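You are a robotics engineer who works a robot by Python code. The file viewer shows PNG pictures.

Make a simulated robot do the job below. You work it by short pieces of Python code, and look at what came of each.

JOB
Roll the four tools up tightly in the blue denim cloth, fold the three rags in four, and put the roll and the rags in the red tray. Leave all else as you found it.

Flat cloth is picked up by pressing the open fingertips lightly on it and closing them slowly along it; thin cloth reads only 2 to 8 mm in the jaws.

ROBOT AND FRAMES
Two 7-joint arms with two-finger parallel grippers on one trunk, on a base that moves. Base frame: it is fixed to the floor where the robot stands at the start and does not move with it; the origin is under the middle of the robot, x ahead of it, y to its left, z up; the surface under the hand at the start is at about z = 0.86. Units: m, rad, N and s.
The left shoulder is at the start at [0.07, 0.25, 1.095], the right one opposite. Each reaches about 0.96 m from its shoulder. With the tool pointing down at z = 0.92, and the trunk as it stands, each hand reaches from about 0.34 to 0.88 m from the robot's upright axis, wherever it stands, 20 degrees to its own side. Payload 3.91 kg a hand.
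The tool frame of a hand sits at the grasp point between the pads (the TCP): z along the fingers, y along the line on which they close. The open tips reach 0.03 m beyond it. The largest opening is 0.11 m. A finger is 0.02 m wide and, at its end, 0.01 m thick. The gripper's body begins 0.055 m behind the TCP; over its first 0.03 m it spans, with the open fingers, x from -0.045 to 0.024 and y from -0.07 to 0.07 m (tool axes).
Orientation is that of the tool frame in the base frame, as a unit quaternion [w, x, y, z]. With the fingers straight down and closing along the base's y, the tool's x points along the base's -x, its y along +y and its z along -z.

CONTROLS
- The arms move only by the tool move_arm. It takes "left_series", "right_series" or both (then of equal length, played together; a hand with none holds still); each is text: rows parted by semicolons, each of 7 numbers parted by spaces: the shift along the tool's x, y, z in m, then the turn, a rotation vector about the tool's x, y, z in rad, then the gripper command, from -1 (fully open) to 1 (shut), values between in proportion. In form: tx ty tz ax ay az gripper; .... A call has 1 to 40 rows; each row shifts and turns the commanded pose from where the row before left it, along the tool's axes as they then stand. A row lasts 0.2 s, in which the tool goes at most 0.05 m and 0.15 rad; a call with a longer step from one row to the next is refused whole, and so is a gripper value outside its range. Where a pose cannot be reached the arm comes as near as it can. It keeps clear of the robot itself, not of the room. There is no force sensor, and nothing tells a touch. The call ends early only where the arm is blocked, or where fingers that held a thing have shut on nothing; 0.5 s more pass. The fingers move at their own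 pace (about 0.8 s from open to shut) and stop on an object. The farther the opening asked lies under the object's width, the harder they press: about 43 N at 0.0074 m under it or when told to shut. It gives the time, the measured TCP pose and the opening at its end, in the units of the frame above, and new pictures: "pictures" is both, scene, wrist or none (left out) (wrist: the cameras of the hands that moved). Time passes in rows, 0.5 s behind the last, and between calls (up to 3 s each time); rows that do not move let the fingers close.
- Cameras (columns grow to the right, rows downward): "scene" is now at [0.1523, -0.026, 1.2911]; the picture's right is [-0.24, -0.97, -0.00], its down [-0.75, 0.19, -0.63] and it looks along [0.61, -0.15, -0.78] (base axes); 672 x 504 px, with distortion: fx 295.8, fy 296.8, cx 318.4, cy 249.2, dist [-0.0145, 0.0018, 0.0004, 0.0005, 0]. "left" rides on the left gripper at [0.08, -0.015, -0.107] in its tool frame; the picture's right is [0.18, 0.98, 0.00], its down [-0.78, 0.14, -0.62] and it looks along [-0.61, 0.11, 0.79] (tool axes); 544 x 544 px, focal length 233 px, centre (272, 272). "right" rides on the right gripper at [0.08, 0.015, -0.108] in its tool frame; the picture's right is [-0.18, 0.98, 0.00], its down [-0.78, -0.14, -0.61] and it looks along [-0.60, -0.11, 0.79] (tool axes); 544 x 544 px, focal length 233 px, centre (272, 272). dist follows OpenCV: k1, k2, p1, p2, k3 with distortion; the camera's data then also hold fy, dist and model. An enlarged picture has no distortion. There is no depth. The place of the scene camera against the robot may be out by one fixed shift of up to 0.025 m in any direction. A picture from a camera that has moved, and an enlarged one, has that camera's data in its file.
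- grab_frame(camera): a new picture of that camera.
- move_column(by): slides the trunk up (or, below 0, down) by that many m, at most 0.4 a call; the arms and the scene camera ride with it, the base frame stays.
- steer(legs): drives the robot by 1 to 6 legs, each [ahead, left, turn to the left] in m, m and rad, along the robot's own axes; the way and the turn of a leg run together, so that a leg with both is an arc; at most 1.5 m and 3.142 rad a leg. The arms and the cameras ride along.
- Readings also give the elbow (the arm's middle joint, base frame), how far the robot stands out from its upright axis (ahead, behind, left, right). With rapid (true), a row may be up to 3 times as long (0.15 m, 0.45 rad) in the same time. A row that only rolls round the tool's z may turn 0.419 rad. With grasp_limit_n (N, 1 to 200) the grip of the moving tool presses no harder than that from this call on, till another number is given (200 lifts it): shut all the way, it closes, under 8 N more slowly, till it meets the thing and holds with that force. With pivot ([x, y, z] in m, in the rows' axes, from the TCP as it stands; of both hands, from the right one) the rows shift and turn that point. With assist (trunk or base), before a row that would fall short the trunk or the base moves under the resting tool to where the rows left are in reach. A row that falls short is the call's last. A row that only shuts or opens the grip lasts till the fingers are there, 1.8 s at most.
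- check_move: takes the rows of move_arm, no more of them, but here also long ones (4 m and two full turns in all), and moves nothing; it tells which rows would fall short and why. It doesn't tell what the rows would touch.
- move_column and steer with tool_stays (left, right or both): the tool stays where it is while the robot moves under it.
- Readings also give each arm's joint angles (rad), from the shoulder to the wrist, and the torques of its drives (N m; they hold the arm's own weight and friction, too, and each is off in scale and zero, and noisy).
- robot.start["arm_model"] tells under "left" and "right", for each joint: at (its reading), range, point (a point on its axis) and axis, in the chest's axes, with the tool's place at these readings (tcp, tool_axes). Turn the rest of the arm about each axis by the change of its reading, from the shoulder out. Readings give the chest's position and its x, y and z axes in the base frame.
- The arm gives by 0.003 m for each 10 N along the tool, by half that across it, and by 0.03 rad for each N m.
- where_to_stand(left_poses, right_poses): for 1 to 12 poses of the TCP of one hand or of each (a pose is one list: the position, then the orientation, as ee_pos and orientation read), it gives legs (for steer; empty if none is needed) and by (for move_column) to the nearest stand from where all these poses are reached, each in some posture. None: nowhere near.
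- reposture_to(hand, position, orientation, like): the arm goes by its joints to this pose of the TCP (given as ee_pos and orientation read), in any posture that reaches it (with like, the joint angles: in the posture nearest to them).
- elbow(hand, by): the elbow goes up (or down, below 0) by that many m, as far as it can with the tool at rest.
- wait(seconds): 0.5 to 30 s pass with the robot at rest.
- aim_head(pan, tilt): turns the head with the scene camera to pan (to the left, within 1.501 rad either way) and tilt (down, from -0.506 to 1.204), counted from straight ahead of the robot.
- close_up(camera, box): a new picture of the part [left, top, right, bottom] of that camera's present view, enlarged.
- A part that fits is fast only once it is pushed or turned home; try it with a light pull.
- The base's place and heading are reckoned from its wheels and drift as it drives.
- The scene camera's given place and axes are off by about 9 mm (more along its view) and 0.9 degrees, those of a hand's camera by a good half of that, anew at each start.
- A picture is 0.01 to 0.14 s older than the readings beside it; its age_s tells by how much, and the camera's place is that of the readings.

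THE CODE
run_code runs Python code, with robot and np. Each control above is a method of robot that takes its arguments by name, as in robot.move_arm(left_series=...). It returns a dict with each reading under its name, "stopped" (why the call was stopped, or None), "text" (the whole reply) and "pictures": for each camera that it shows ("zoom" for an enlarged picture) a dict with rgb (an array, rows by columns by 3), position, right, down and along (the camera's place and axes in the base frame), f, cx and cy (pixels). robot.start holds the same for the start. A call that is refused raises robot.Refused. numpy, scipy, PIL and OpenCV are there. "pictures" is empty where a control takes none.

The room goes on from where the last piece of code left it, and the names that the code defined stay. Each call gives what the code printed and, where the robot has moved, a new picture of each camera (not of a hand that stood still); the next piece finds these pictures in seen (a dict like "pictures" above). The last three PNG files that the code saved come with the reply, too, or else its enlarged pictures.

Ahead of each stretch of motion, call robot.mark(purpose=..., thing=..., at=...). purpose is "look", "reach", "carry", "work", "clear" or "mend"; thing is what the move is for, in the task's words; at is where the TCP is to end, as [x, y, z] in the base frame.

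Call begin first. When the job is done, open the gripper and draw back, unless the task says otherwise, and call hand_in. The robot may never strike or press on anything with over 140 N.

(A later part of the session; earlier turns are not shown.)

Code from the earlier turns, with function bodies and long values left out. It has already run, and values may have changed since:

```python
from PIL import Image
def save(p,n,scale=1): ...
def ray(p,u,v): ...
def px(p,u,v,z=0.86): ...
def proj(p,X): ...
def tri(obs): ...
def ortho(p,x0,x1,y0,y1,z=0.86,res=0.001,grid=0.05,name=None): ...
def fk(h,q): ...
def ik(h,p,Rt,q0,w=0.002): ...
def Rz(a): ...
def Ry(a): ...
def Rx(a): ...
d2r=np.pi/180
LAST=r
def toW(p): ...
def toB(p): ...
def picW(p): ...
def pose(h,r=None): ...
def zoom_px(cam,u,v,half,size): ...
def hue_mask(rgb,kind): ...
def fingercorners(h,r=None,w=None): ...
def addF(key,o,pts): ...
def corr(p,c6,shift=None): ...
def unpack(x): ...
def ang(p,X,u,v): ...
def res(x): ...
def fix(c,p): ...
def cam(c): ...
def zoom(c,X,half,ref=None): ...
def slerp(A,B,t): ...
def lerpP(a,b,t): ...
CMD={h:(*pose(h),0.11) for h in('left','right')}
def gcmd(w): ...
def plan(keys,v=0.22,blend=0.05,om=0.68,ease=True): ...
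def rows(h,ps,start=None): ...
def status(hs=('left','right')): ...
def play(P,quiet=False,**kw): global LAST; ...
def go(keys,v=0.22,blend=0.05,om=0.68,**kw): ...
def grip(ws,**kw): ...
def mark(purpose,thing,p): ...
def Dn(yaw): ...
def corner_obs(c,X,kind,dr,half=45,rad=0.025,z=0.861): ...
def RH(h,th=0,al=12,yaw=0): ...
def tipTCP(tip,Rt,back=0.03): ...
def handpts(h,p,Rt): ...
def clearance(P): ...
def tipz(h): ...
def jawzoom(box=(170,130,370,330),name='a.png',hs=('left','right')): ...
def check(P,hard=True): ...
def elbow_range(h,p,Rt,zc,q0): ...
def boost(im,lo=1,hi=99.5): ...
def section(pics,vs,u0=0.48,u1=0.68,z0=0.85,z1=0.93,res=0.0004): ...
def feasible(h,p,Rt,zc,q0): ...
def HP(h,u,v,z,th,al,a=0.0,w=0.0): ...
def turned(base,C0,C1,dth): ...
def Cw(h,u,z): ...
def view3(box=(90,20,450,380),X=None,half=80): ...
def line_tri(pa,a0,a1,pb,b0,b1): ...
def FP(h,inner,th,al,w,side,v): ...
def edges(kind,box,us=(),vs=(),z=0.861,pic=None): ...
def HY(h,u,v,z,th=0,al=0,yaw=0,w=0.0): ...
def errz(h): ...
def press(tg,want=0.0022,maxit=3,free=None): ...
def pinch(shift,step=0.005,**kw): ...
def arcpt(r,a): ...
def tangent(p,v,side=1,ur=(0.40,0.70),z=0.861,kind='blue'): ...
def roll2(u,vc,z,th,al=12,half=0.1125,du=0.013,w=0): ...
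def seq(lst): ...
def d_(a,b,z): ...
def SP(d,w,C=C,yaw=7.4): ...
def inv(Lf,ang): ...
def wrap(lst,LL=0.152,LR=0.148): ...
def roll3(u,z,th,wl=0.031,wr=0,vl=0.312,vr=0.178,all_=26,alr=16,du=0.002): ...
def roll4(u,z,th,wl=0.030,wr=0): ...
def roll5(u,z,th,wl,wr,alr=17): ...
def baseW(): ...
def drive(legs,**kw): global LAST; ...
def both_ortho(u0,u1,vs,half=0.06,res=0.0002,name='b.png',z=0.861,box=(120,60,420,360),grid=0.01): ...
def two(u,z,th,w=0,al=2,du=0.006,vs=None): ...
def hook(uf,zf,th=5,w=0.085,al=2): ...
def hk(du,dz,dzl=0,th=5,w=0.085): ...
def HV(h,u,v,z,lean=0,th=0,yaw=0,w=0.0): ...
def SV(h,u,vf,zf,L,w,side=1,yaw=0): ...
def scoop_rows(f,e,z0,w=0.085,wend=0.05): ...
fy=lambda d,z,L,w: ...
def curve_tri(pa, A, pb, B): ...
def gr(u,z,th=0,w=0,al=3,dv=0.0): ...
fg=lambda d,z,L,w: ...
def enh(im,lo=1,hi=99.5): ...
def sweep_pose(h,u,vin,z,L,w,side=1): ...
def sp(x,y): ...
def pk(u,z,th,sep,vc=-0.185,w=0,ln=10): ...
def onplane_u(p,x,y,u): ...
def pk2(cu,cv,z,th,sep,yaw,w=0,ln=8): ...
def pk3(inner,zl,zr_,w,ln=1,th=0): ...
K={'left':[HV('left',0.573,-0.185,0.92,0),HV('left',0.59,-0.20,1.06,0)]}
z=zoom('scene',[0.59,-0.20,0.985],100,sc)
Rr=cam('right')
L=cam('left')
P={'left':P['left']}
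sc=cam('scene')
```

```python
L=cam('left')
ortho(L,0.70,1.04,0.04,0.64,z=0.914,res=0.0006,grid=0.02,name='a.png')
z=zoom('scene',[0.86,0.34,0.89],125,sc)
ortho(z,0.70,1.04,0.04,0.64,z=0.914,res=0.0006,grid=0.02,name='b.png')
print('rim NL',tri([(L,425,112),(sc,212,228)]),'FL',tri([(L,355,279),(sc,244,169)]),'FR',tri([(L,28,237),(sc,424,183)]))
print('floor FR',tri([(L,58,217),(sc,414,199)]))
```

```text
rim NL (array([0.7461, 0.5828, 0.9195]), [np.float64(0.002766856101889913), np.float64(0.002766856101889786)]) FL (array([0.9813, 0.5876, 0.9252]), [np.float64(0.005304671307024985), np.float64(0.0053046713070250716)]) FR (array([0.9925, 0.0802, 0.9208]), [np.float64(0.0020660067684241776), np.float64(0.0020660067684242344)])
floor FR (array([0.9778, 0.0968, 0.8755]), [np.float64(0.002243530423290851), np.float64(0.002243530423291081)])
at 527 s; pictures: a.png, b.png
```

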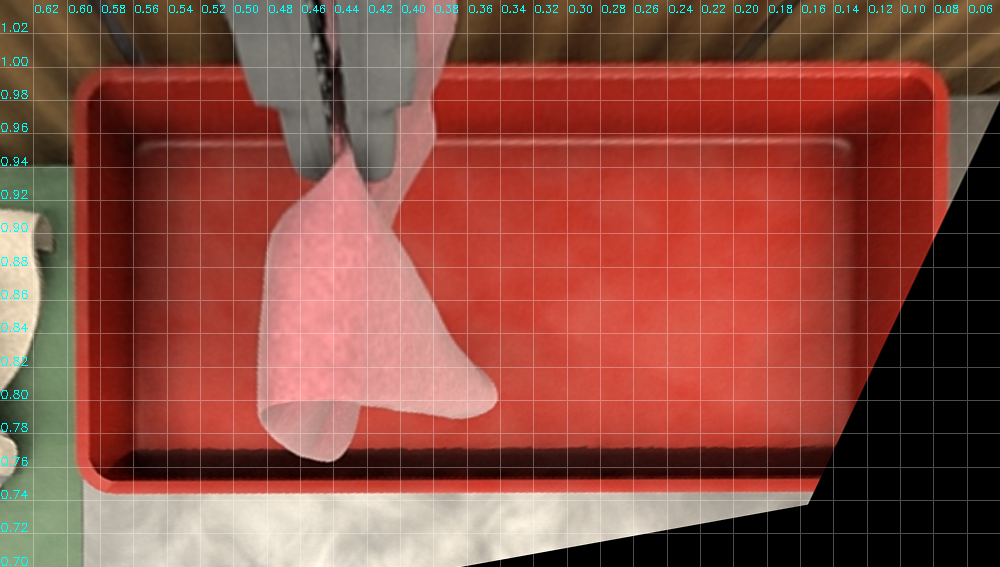

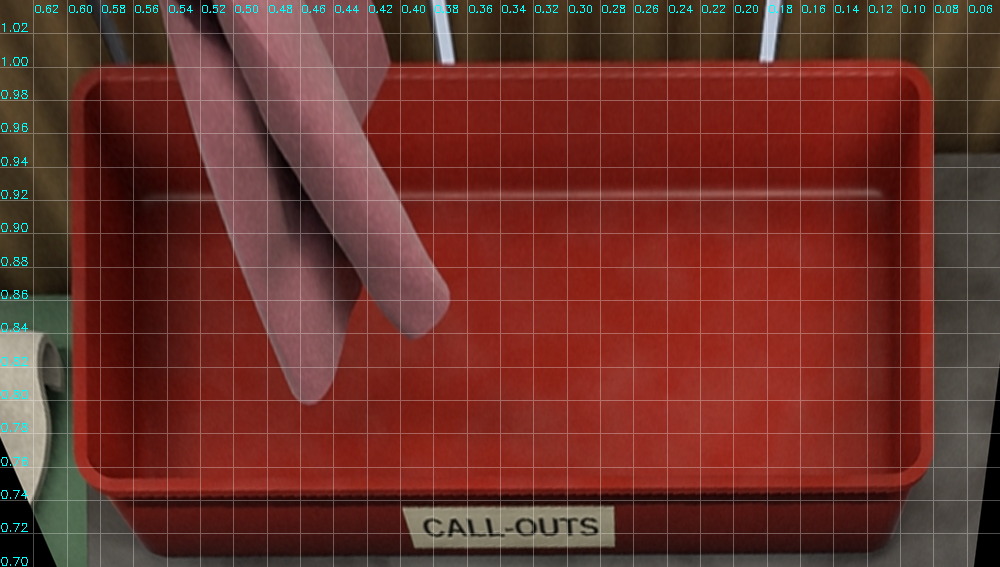

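```python
K={'left':[HV('left',0.853,0.388,1.025,0),HV('left',0.855,0.402,0.995,3),HV('left',0.855,0.472,0.935,6),HV('left',0.855,0.528,0.882,6),HV('left',0.855,0.533,0.873,5)]}
P=plan(K,v=[0.16,0.14,0.15,0.13,0.06],blend=[0.02,0.015,0.03,0.004]);print(clearance(P));check(P)
mark('carry','pink rag',K['left'][-1][0])
play(P)
Z=jawzoom((72,20,472,420),'a.png',('left',))
sc=cam('scene');z=zoom('scene',[0.85,0.48,0.88],55,sc);Image.fromarray(enh(z['rgb'])).save('b.png')
```

```text
0.305
rows 12 t 530.1
left p [0.8551 0.5355 0.9128] err mm [ 0.1 -0.1  5.4] rot [-0.005 -0.005  0.001] w 0.0034 q [ 1.57  0.68 -1.82  1.29 -1.43  1.27 -2.56] tq [17.6  1.5  3.7 -3.5 -0.8  0.1  0.2]
at 530 s; pictures: scene, left, a.png, b.png
```

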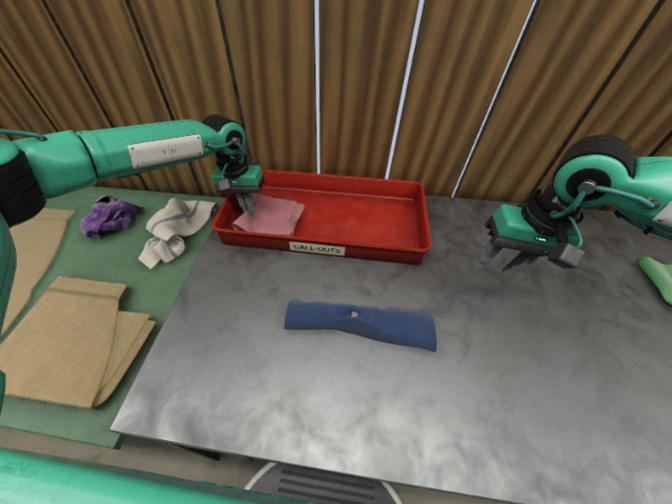

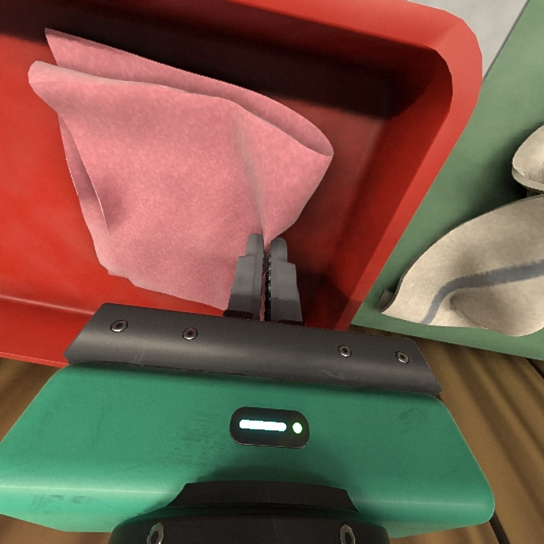

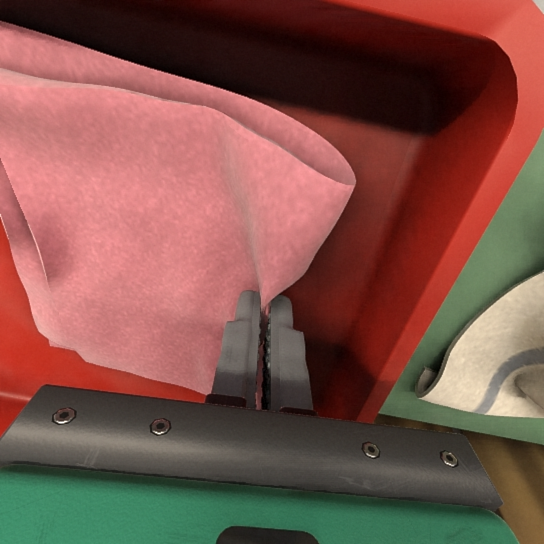

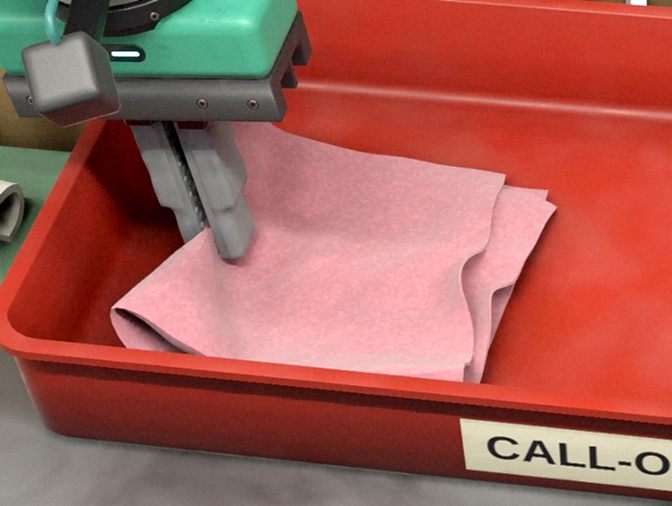

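```python
L_=[HV('left',0.855,0.533+w/2,zz,4,w=w) for w,zz in ((0.008,0.8755),(0.016,0.8755),(0.023,0.8755),(0.029,0.876),(0.031,0.885),(0.031,0.905))]
L_+=[HV('left',0.852,0.545,0.93,3,w=0.033),HV('left',0.845,0.535,0.95,2,w=0.036)]
P={'left':L_};check(P)
mark('clear','pink rag',L_[-1][0])
play(P)
Z=jawzoom((72,20,472,420),'a.png',('left',))
sc=cam('scene');z=zoom('scene',[0.85,0.48,0.88],55,sc);Image.fromarray(enh(z['rgb'])).save('b.png')
L=cam('left');ortho(L,0.74,1.0,0.34,0.62,z=0.872,res=0.0004,grid=0.02,name='c.png');
```

```text
rows 8 t 532.9
left p [0.8438 0.5368 0.9843] err mm [-1.2  0.8 -0.2] rot [0.001 0.003 0.   ] w 0.0363 q [ 1.69  0.71 -1.82  1.38 -1.42  1.4  -2.5 ] tq [24.5 -0.9  9.6 -2.7 -0.2 -0.2  0.2]
at 533 s; pictures: scene, left, a.png, b.png, c.png
```

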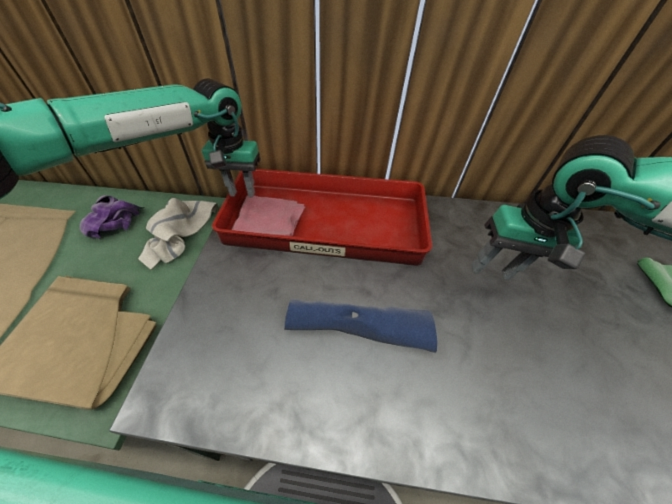

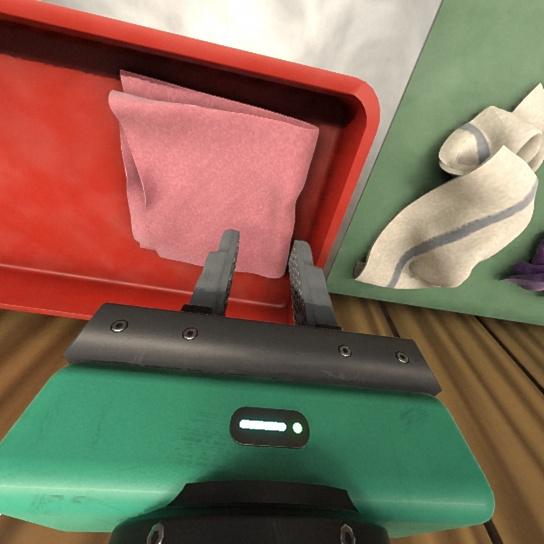

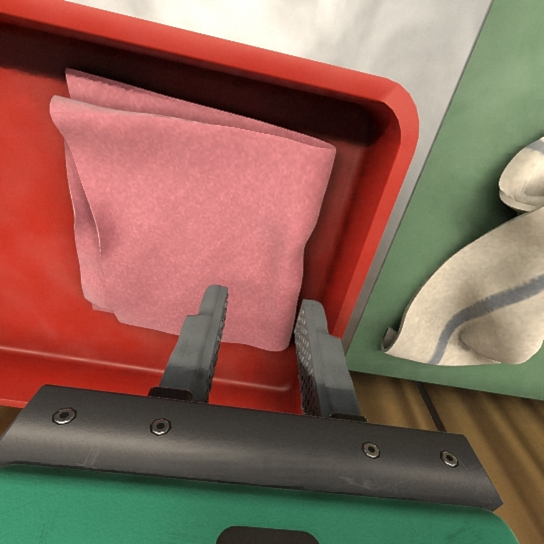

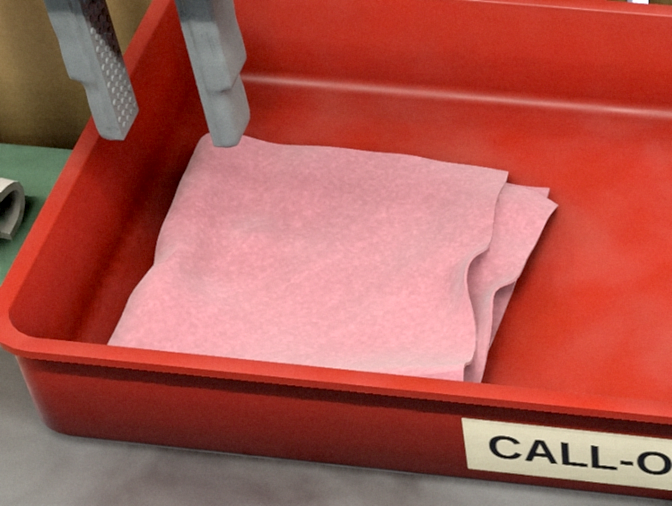

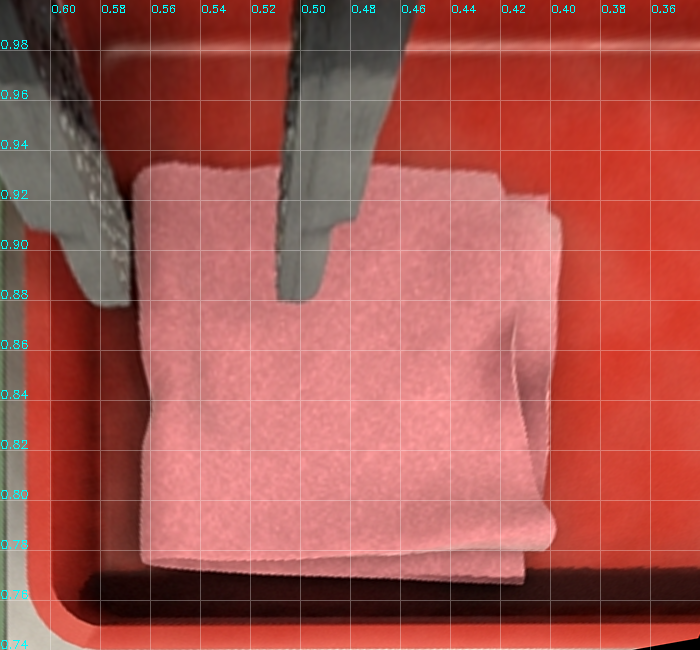

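```python
z=zoom('scene',[0.58,0.225,0.88],90,sc);Image.fromarray(enh(z['rgb'])).resize((1344,1008),Image.BICUBIC).save('a.png')
ortho(z,0.50,0.66,0.04,0.41,z=0.875,res=0.0003,grid=0.02,name='b.png')
zr=zoom('right',[0.58,0.11,0.88],80);Image.fromarray(enh(zr['rgb'])).resize((900,900),Image.BICUBIC).save('c.png')
```

```text
at 533 s; pictures: a.png, b.png, c.png
```

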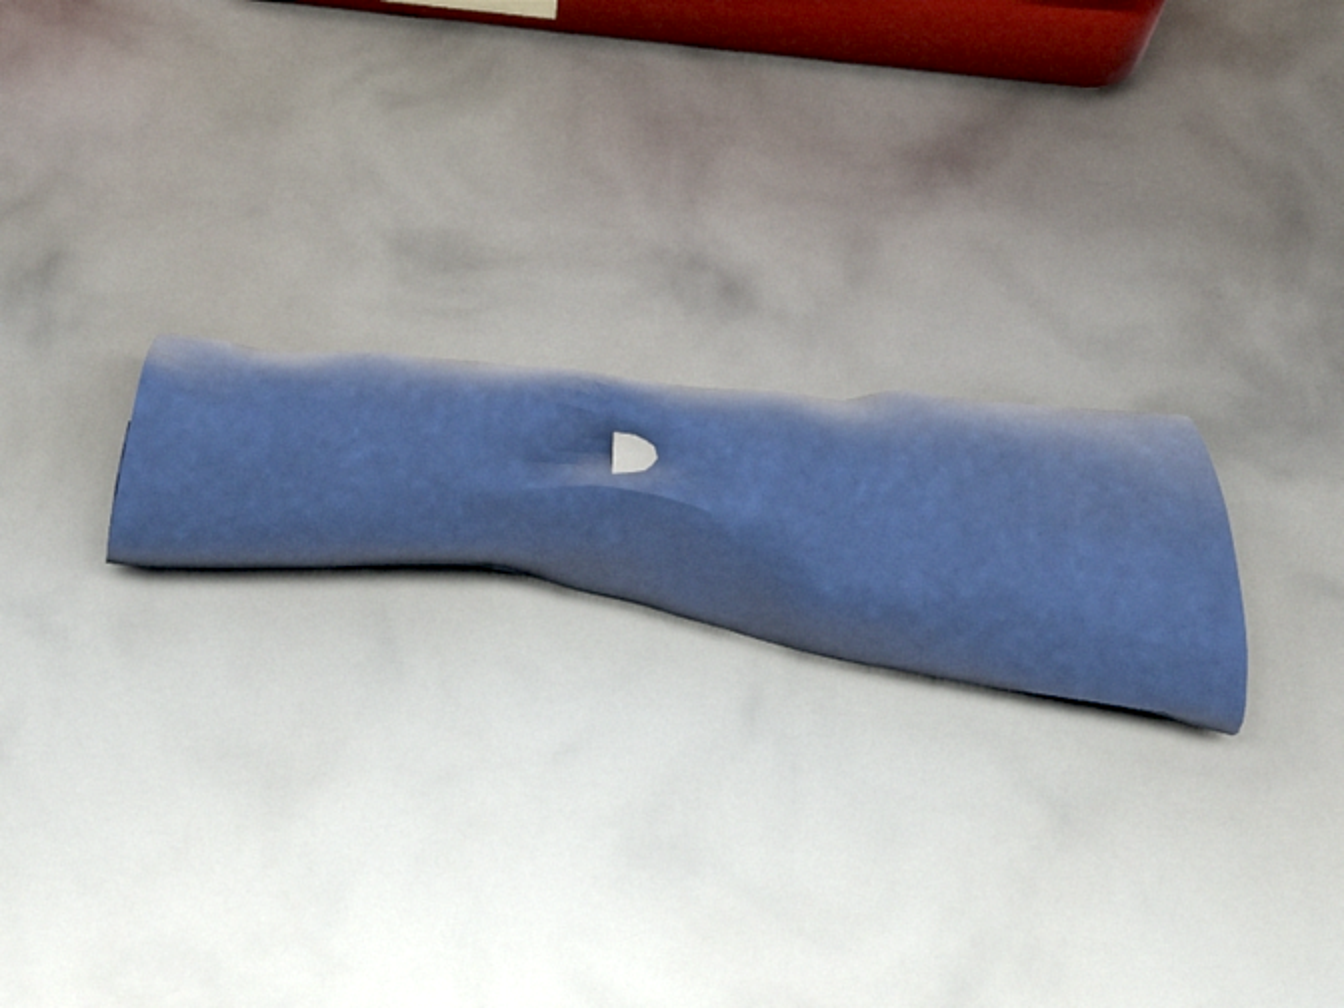

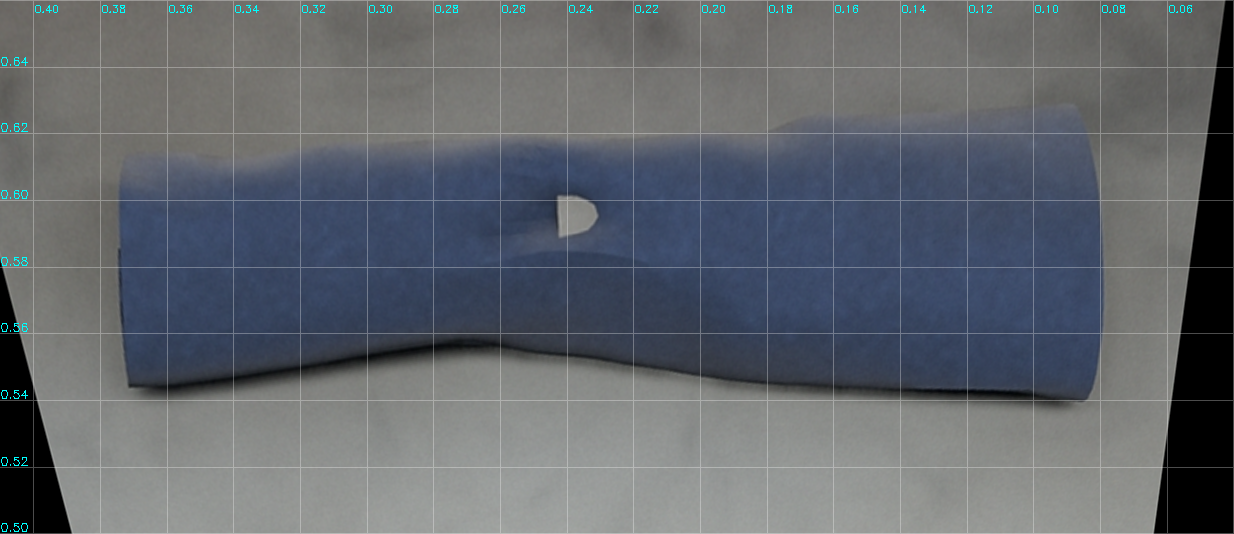

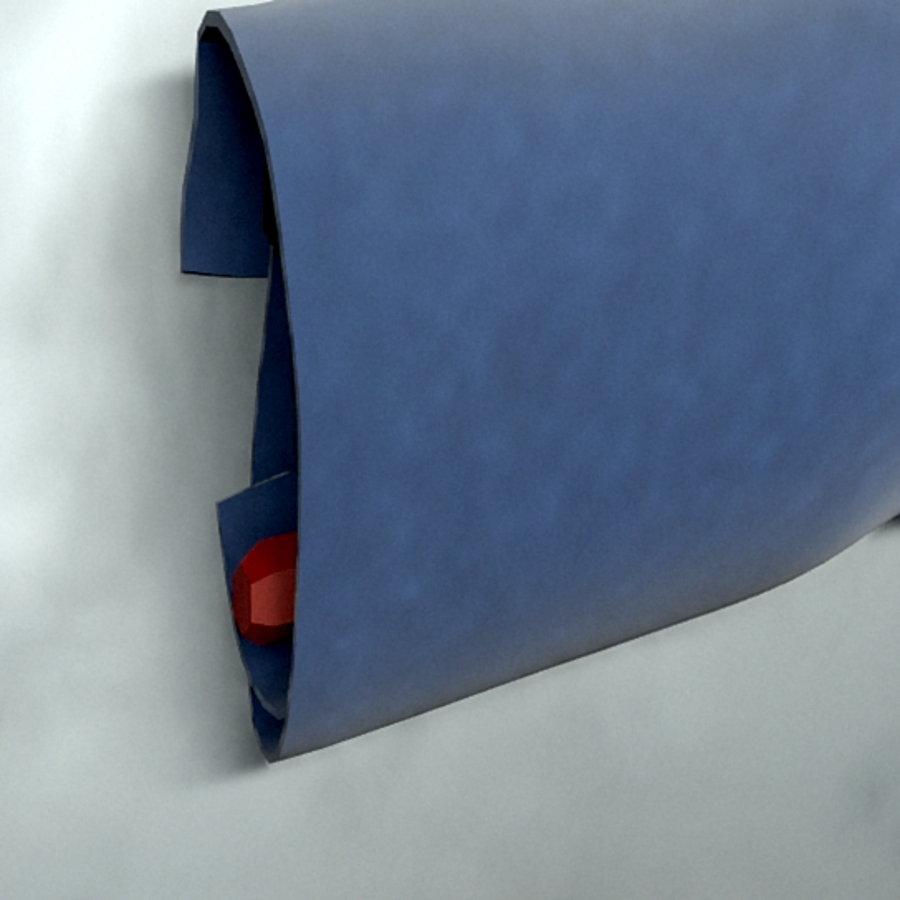

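```python
def gam(im,g=0.55): return (255*(im/255.0)**g).astype(np.uint8)
a=zoom('right',[0.555,0.08,0.87],45);b=zoom('right',[0.605,0.08,0.87],45)
Image.fromarray(np.hstack([gam(a['rgb']),gam(b['rgb'])])).save('a.png')
c=zoom('scene',[0.575,0.35,0.875],28,sc);d=zoom('scene',[0.575,0.10,0.875],28,sc)
Image.fromarray(np.hstack([gam(c['rgb']),gam(d['rgb'])])).save('b.png')
import glob;print(sorted(glob.glob('*.png')))
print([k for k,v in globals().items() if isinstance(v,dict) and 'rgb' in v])
```

```text
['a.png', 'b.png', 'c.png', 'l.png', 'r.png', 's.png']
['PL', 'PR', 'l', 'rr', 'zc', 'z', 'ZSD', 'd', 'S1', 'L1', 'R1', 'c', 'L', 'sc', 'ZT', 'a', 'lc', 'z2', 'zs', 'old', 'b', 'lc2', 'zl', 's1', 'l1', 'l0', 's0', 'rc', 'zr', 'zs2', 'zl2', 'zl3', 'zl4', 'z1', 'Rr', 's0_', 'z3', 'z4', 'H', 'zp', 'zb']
at 533 s; pictures: a.png, b.png
```

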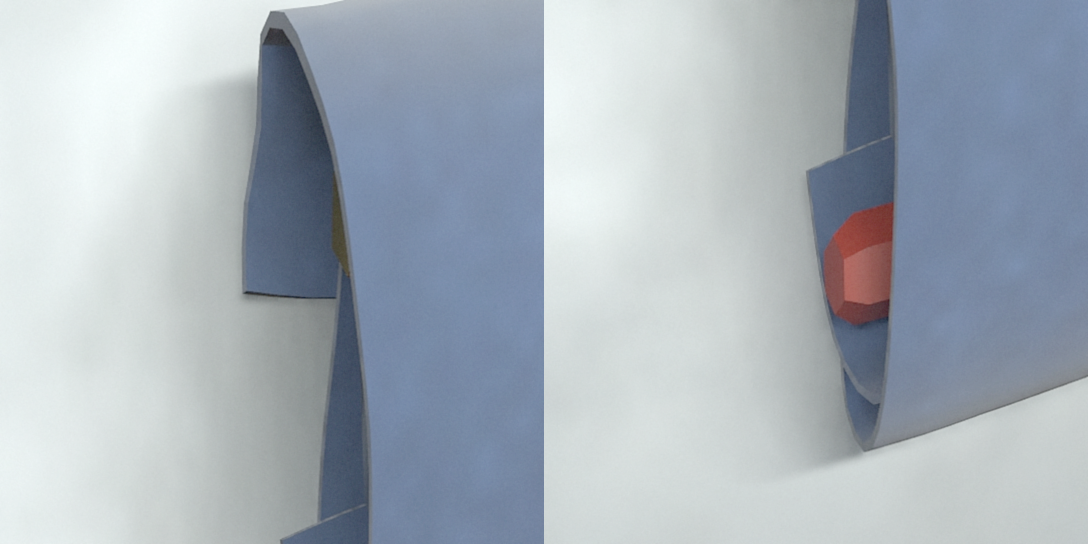

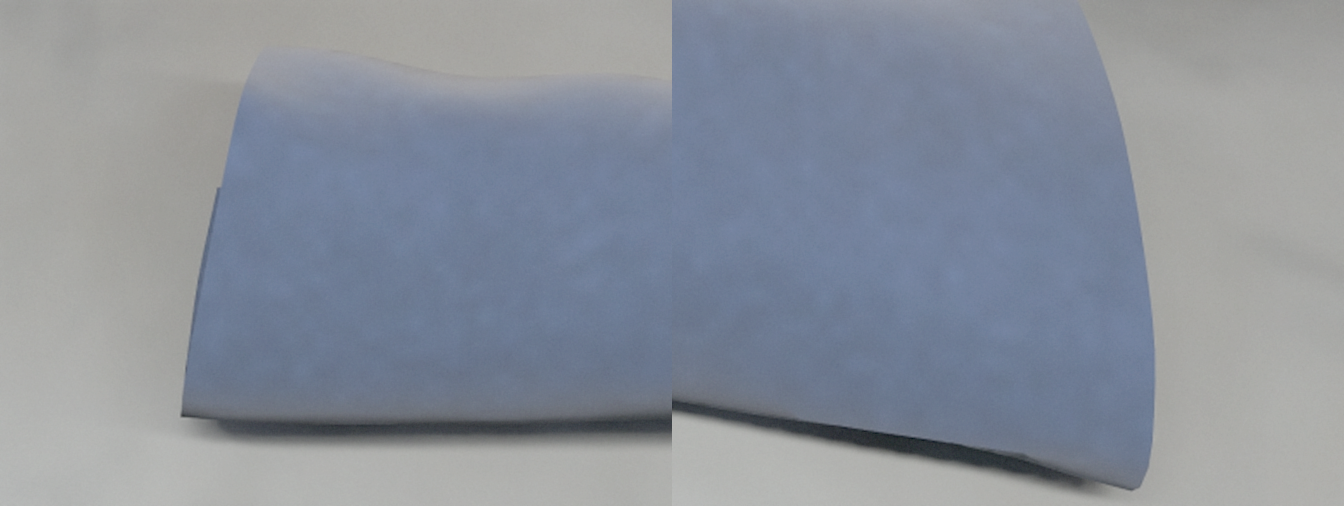

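```python
K={'left':[HY('left',0.76,0.47,0.985,0,10,-65,0.05),HY('left',0.62,0.335,0.96,0,24,-10,0.075),HY('left',0.582,0.312,0.915,0,26,0,0.085)],
   'right':[HY('right',0.63,0.06,0.97,0,10,65,0.06),HY('right',0.59,0.165,0.95,0,17,10,0.08),HY('right',0.580,0.184,0.915,0,18,0,0.09)]}
P=plan(K,v=[0.22,0.22,0.14],blend=[0.05,0.02]);print(clearance(P));check(P)
mark('reach','roll',K['left'][-1][0])
play(P)
L=cam('left');Rr=cam('right')
a=ortho(L,0.51,0.65,0.20,0.40,z=0.877,res=0.0003,grid=0.01);b=ortho(Rr,0.51,0.65,0.06,0.26,z=0.877,res=0.0003,grid=0.01)
Image.fromarray(np.hstack([a,b])).save('a.png')
```

```text
0.039
rows 14 t 537.2
left p [0.5814 0.326  0.9457] err mm [-0.6  0.8 -0.8] rot [-0.005  0.002  0.002] w 0.0832 q [ 1.71  0.74 -1.96  2.23 -1.62  0.82 -0.11] tq [17.3 -0.5  7.7 -1.4 -0.3 -0.8  0.2]
right p [0.5802 0.1763 0.9423] err mm [0.2 1.6 0.3] rot [-0.002  0.003  0.004] w 0.0904 q [ 1.56  0.72 -1.78  2.22 -1.68  1.1  -0.08] tq [19.7  0.7  6.3  1.8  0.3  0.   0.1]
at 537 s; pictures: scene, right, left, a.png
```

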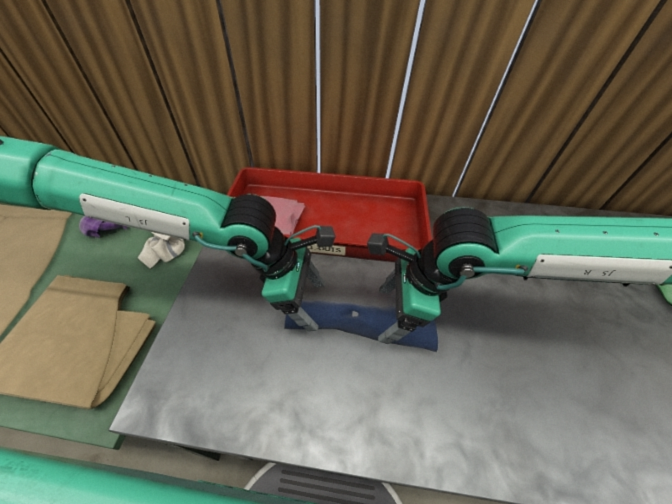

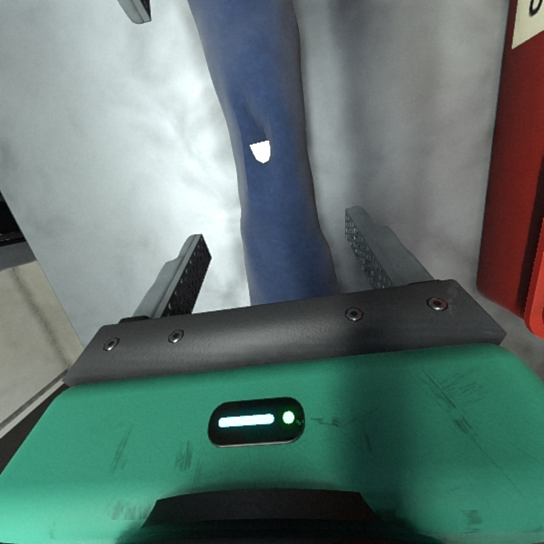

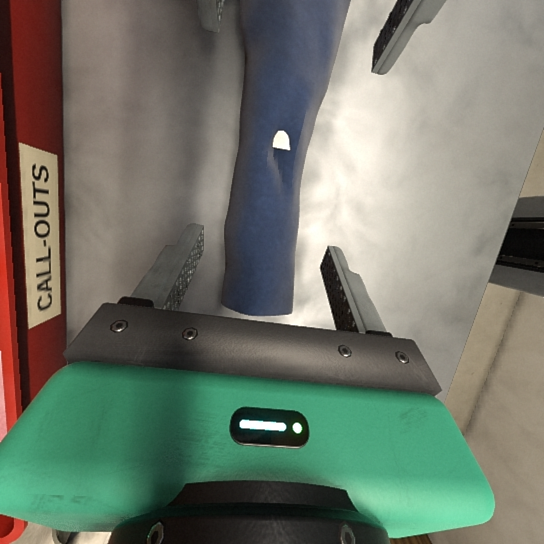

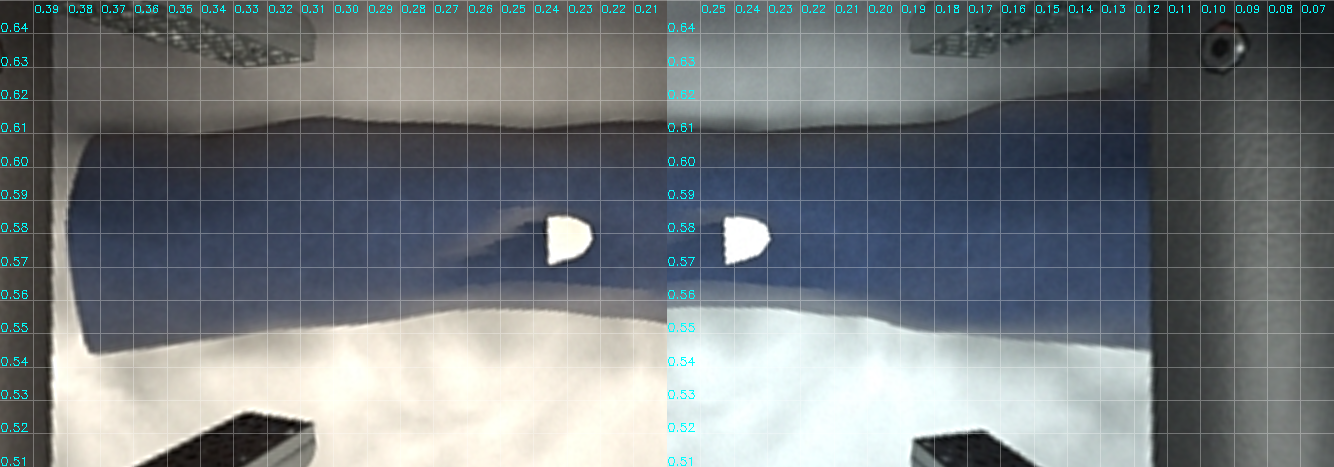

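```python
uL,uR=0.584,0.582
def rl(ul,zl,wl,ur,zr_,wr,thl=0,thr=0,alr=18,dv=0.0): return {'left':HY('left',ul,0.310+dv,zl,thl,26,0,wl),'right':HY('right',ur,0.184+dv,zr_,thr,alr,0,wr)}
K=seq([rl(uL,0.880,0.080,uR,0.878,0.084),rl(uL,0.8685,0.076,uR,0.8665,0.080)])
P=plan(K,v=[0.1,0.05],blend=0.003);print(clearance(P));check(P)
mark('reach','roll',K['left'][-1][0])
play(P,quiet=True);print({h:round(1000*errz(h),1) for h in CMD})
play({'left':[HY('left',uL,0.310,0.8685,0,26,0,w) for w in (0.066,0.057,0.049,0.042,0.036,0.032,0.029,0.029)]})
Z=jawzoom((122,60,422,360))
```

```text
0.037
{'left': np.float64(-1.0), 'right': np.float64(-0.3)}
rows 8 t 541.3
left p [0.5832 0.3231 0.8993] err mm [-0.8 -0.1 -0.7] rot [-0.002  0.    -0.005] w 0.0353 q [ 1.62  0.71 -2.    2.18 -1.74  0.77 -0.1 ] tq [18.2 -0.2  8.6 -0.5 -0.4 -0.8  0.4]
at 541 s; pictures: scene, right, left, a.png
```

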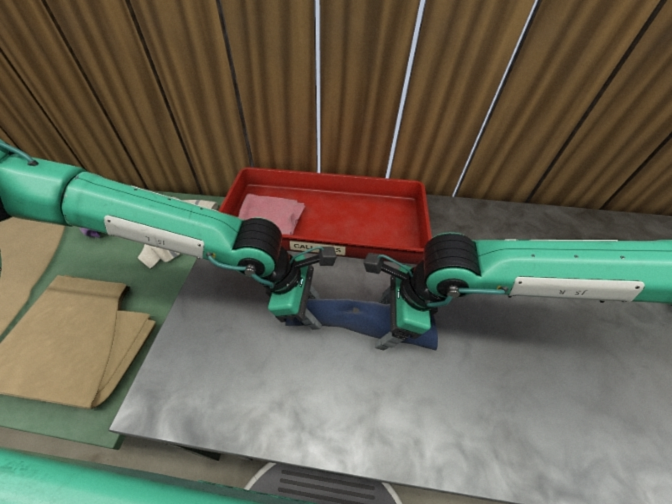

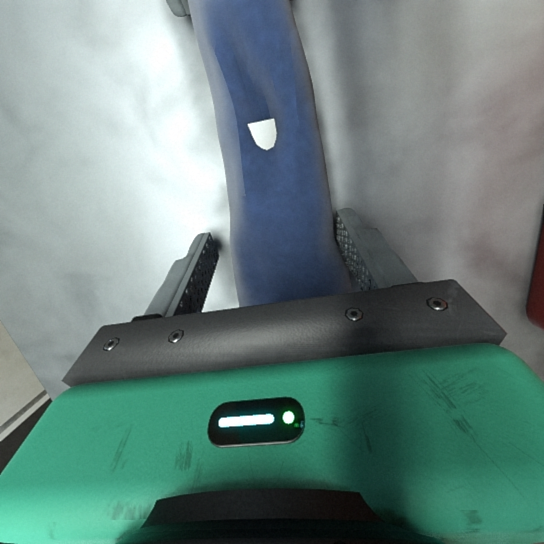

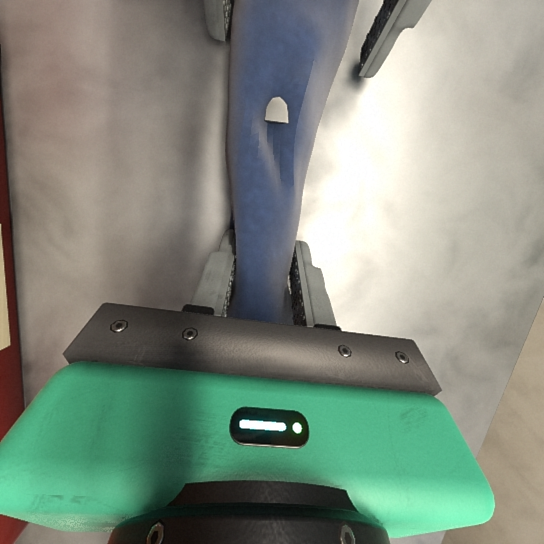

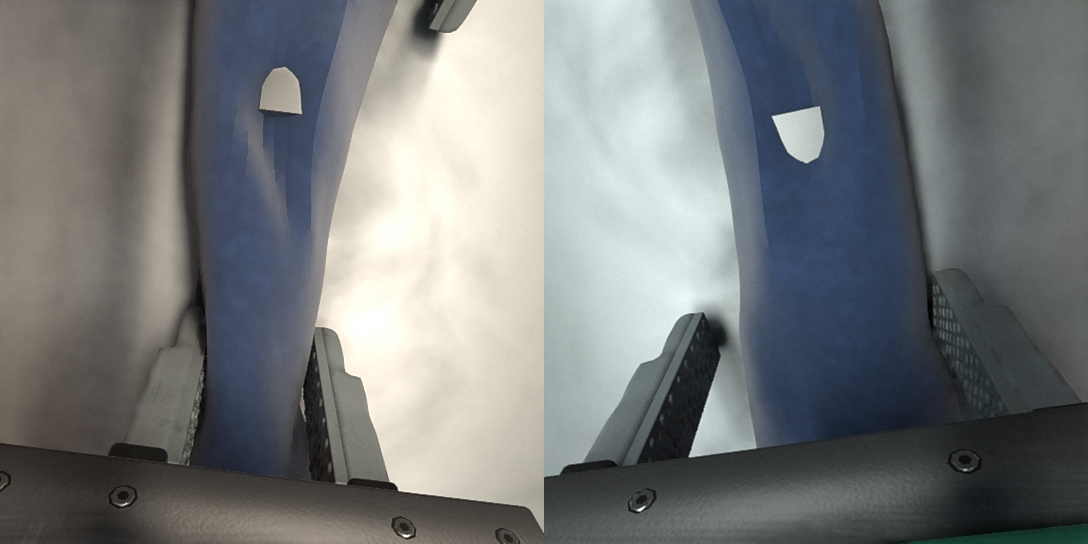

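```python
uR=0.586
K={'left':[HY('left',uL,0.308,0.908,0,21,0,0.028)],'right':[HY('right',uR,0.184,0.8655,0,18,0,0.078)]}
P=plan(K,v=0.04);print(clearance(P));check(P)
mark('reach','roll',K['right'][-1][0])
play(P)
play({'right':[HY('right',uR,0.184,0.8655,0,18,0,w) for w in (0.070,0.063,0.057,0.051,0.045,0.039,0.033,0.027,0.021,0.015,0.0)]})
Z=jawzoom((122,60,422,360))
sc=cam('scene');z=zoom('scene',[0.58,0.225,0.89],90,sc);Image.fromarray(gam(z['rgb'],0.7)).resize((1008,756),Image.BICUBIC).save('b.png')
```

```text
0.035
rows 7 t 543.0
left p [0.5836 0.3186 0.9398] err mm [-0.4 -0.2 -0.7] rot [-0.001 -0.001 -0.002] w 0.0325 q [ 1.73  0.67 -1.97  2.2  -1.63  0.89 -0.06] tq [19.6 -0.4  9.2 -1.3 -0.2 -0.6  0.2]
right p [0.5862 0.1755 0.8923] err mm [ 0.2  0.7 -0.2] rot [-0.002  0.001 -0.002] w 0.0794 q [ 1.48  0.7  -1.82  2.17 -1.78  1.05 -0.08] tq [19.8  0.8  6.6  3.   0.3 -0.   0.1]
rows 11 t 546.4
right p [0.5869 0.1759 0.8948] err mm [0.9 1.1 2.3] rot [-0.005  0.006 -0.014] w 0.0369 q [ 1.48  0.7  -1.81  2.16 -1.78  1.05 -0.07] tq [17.4  0.   4.   4.1  0.8  0.1 -0.3]
at 547 s; pictures: scene, right, left, a.png, b.png
```

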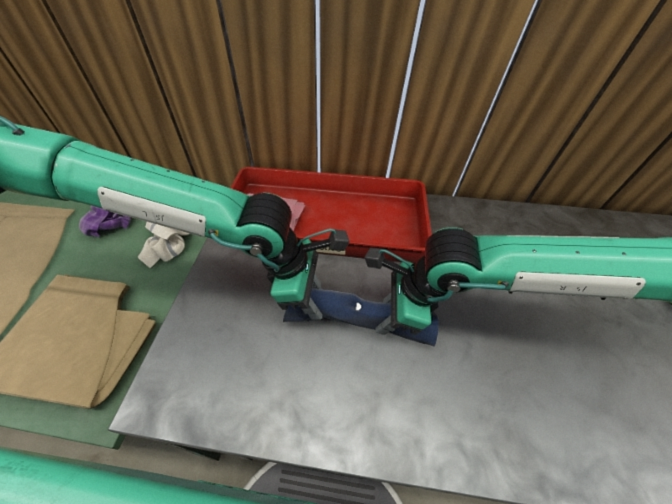

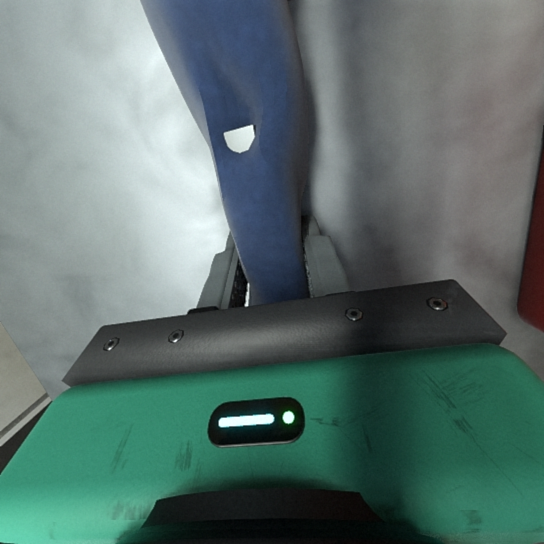

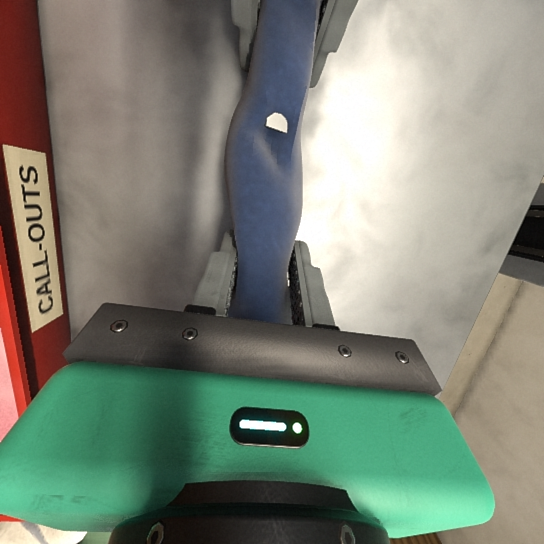

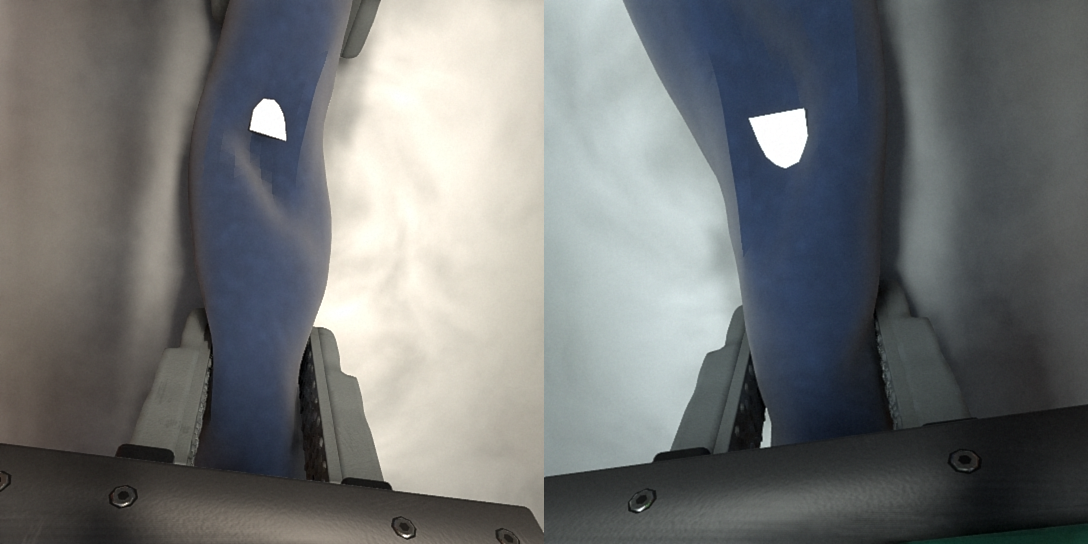

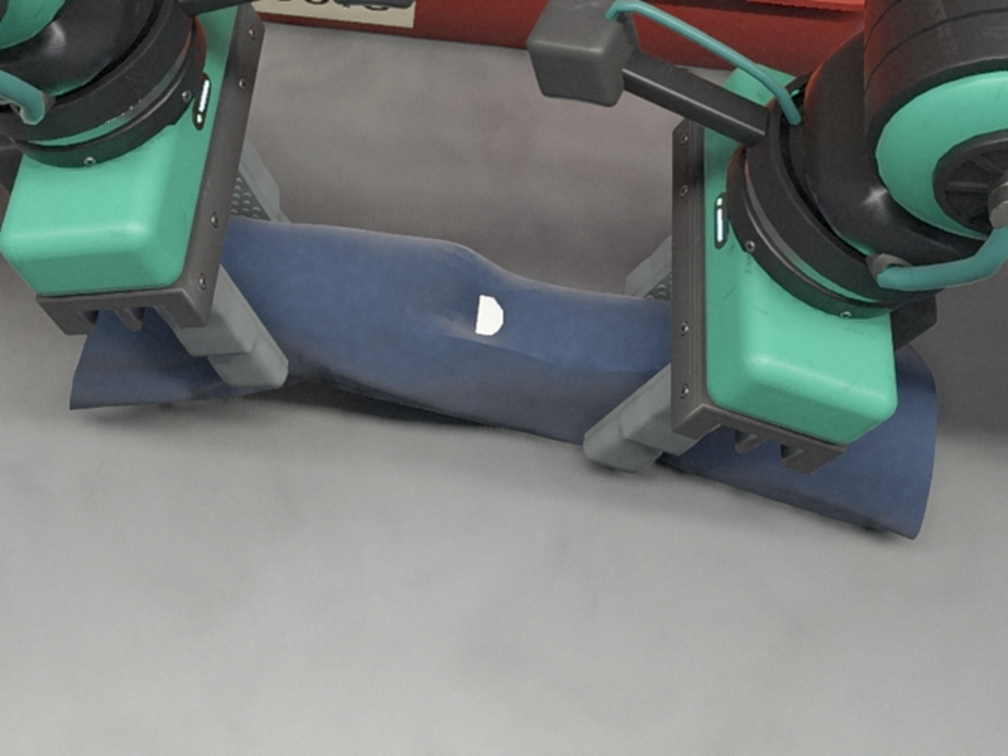

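```python
mark('carry','roll',HY('right',uR,0.184,0.885,0,17)[0])
play({'right':[HY('right',uR,0.184,zz,0,18-0.3*i,0,0) for i,zz in enumerate(np.linspace(0.8675,0.886,8))]})
status(('left',))
Z=jawzoom((122,60,422,360))
sc=cam('scene');z=zoom('scene',[0.58,0.225,0.89],90,sc);Image.fromarray(gam(z['rgb'],0.7)).resize((1008,756),Image.BICUBIC).save('b.png')
```

```text
rows 8 t 549.6
right p [0.5887 0.1751 0.909 ] err mm [ 2.7 -0.7 -4.4] rot [-0.003  0.001 -0.021] w 0.031 q [ 1.51  0.69 -1.8   2.17 -1.75  1.1  -0.05] tq [22.  -1.4  9.9  6.3  1.1 -1.1 -0.5]
left p [0.5828 0.3197 0.9411] err mm [-1.2  0.9  0.6] rot [-0.001  0.01  -0.002] w 0.0348 q [ 1.73  0.67 -1.97  2.2  -1.61  0.89 -0.06] tq [19.  -1.   9.3 -4.2 -1.1 -1.2  0.4]
at 550 s; pictures: scene, right, a.png, b.png
```

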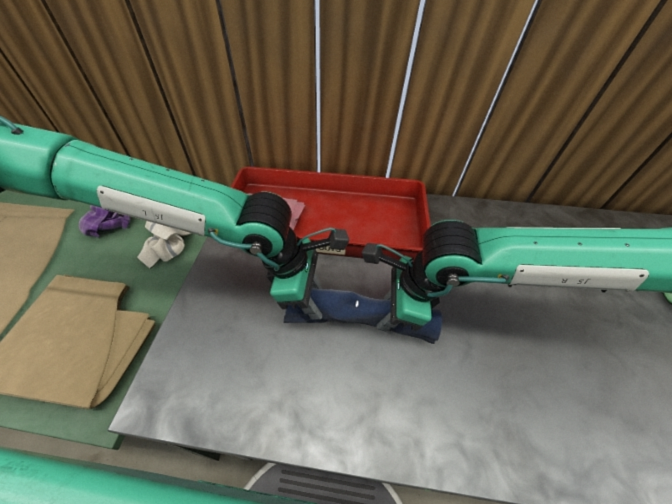

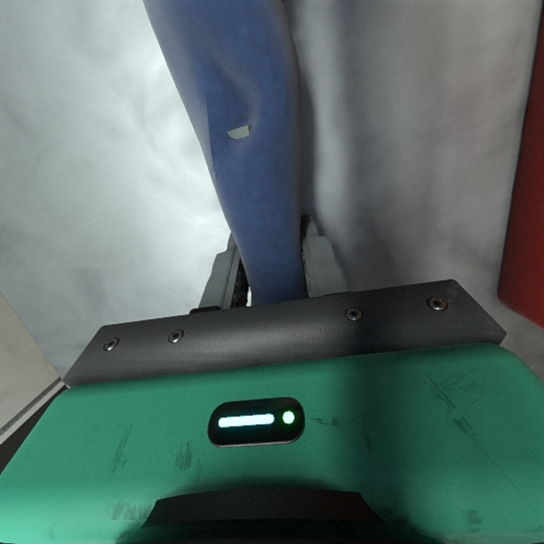

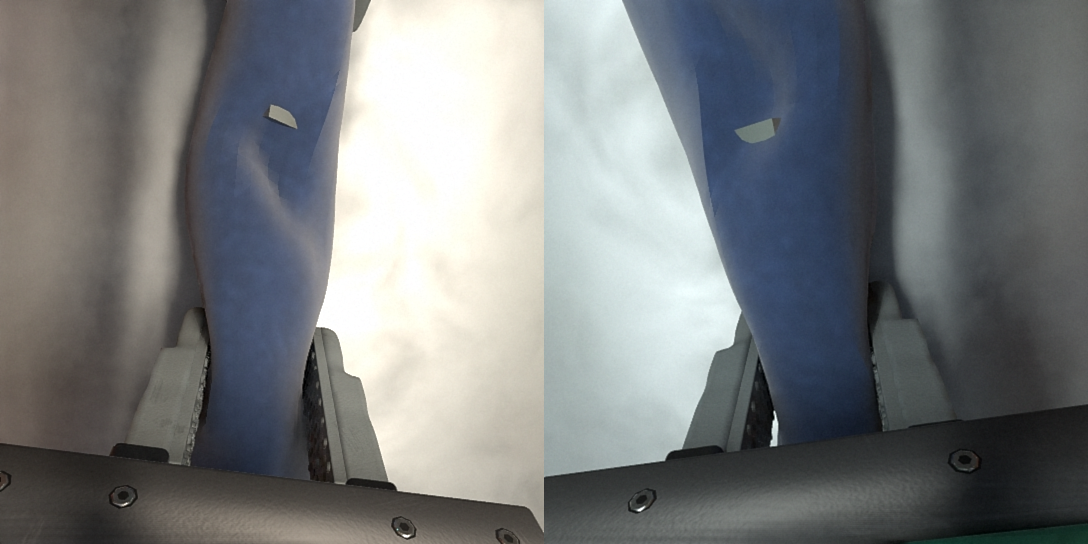

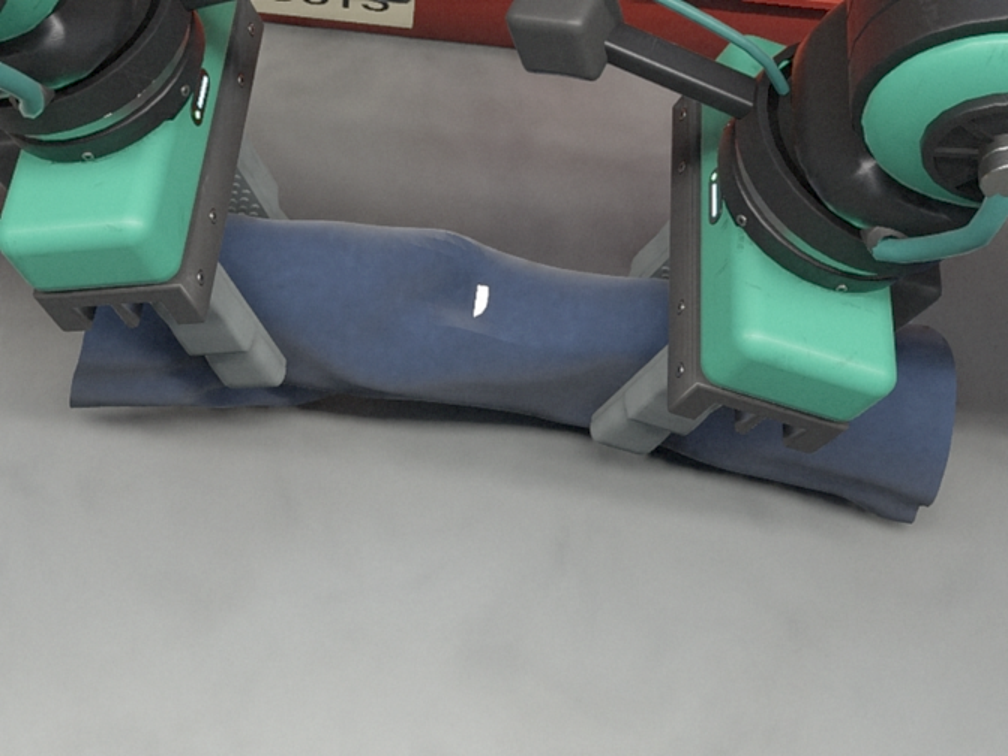

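```python
def rr(u,z,th,dv=0.0,wl=0.028,wr=0.0,dz=0.018):
    # rigid pair, turned about the right hand's tip line
    c,s_=np.cos(th*d2r),np.sin(th*d2r);du=-0.005
    return {'left':HY('left',u+du*c-dz*s_,0.3095+dv,z+dz*c+du*s_,th,26,0,wl),'right':HY('right',u,0.184+dv,z,th,13,0,wr)}
K=seq([rr(0.589,0.893,0),rr(0.590,0.925,3)])
P=plan(K,v=[0.02,0.04],blend=0.003,om=0.25);print(clearance(P));check(P)
mark('carry','roll',K['right'][-1][0])
play(P)
Z=jawzoom((122,60,422,360))
sc=cam('scene');z=zoom('scene',[0.58,0.225,0.92],95,sc);Image.fromarray(gam(z['rgb'],0.7)).resize((1008,756),Image.BICUBIC).save('b.png')
```

```text
0.024
rows 8 t 551.7
left p [0.5815 0.3234 0.9741] err mm [-1.2  0.8 -0. ] rot [0.002 0.004 0.001] w 0.0346 q [ 1.75  0.75 -1.92  2.26 -1.64  0.86 -0.07] tq [18.7 -0.3  9.5 -3.3 -0.9 -1.4  0.2]
right p [0.5903 0.1773 0.9486] err mm [ 1.9  0.  -4.1] rot [-0.     0.    -0.019] w 0.0304 q [ 1.6   0.67 -1.78  2.21 -1.72  1.18  0.  ] tq [22.7 -2.1  8.8  4.4  0.9 -0.8 -0.5]
at 552 s; pictures: scene, right, left, a.png, b.png
```

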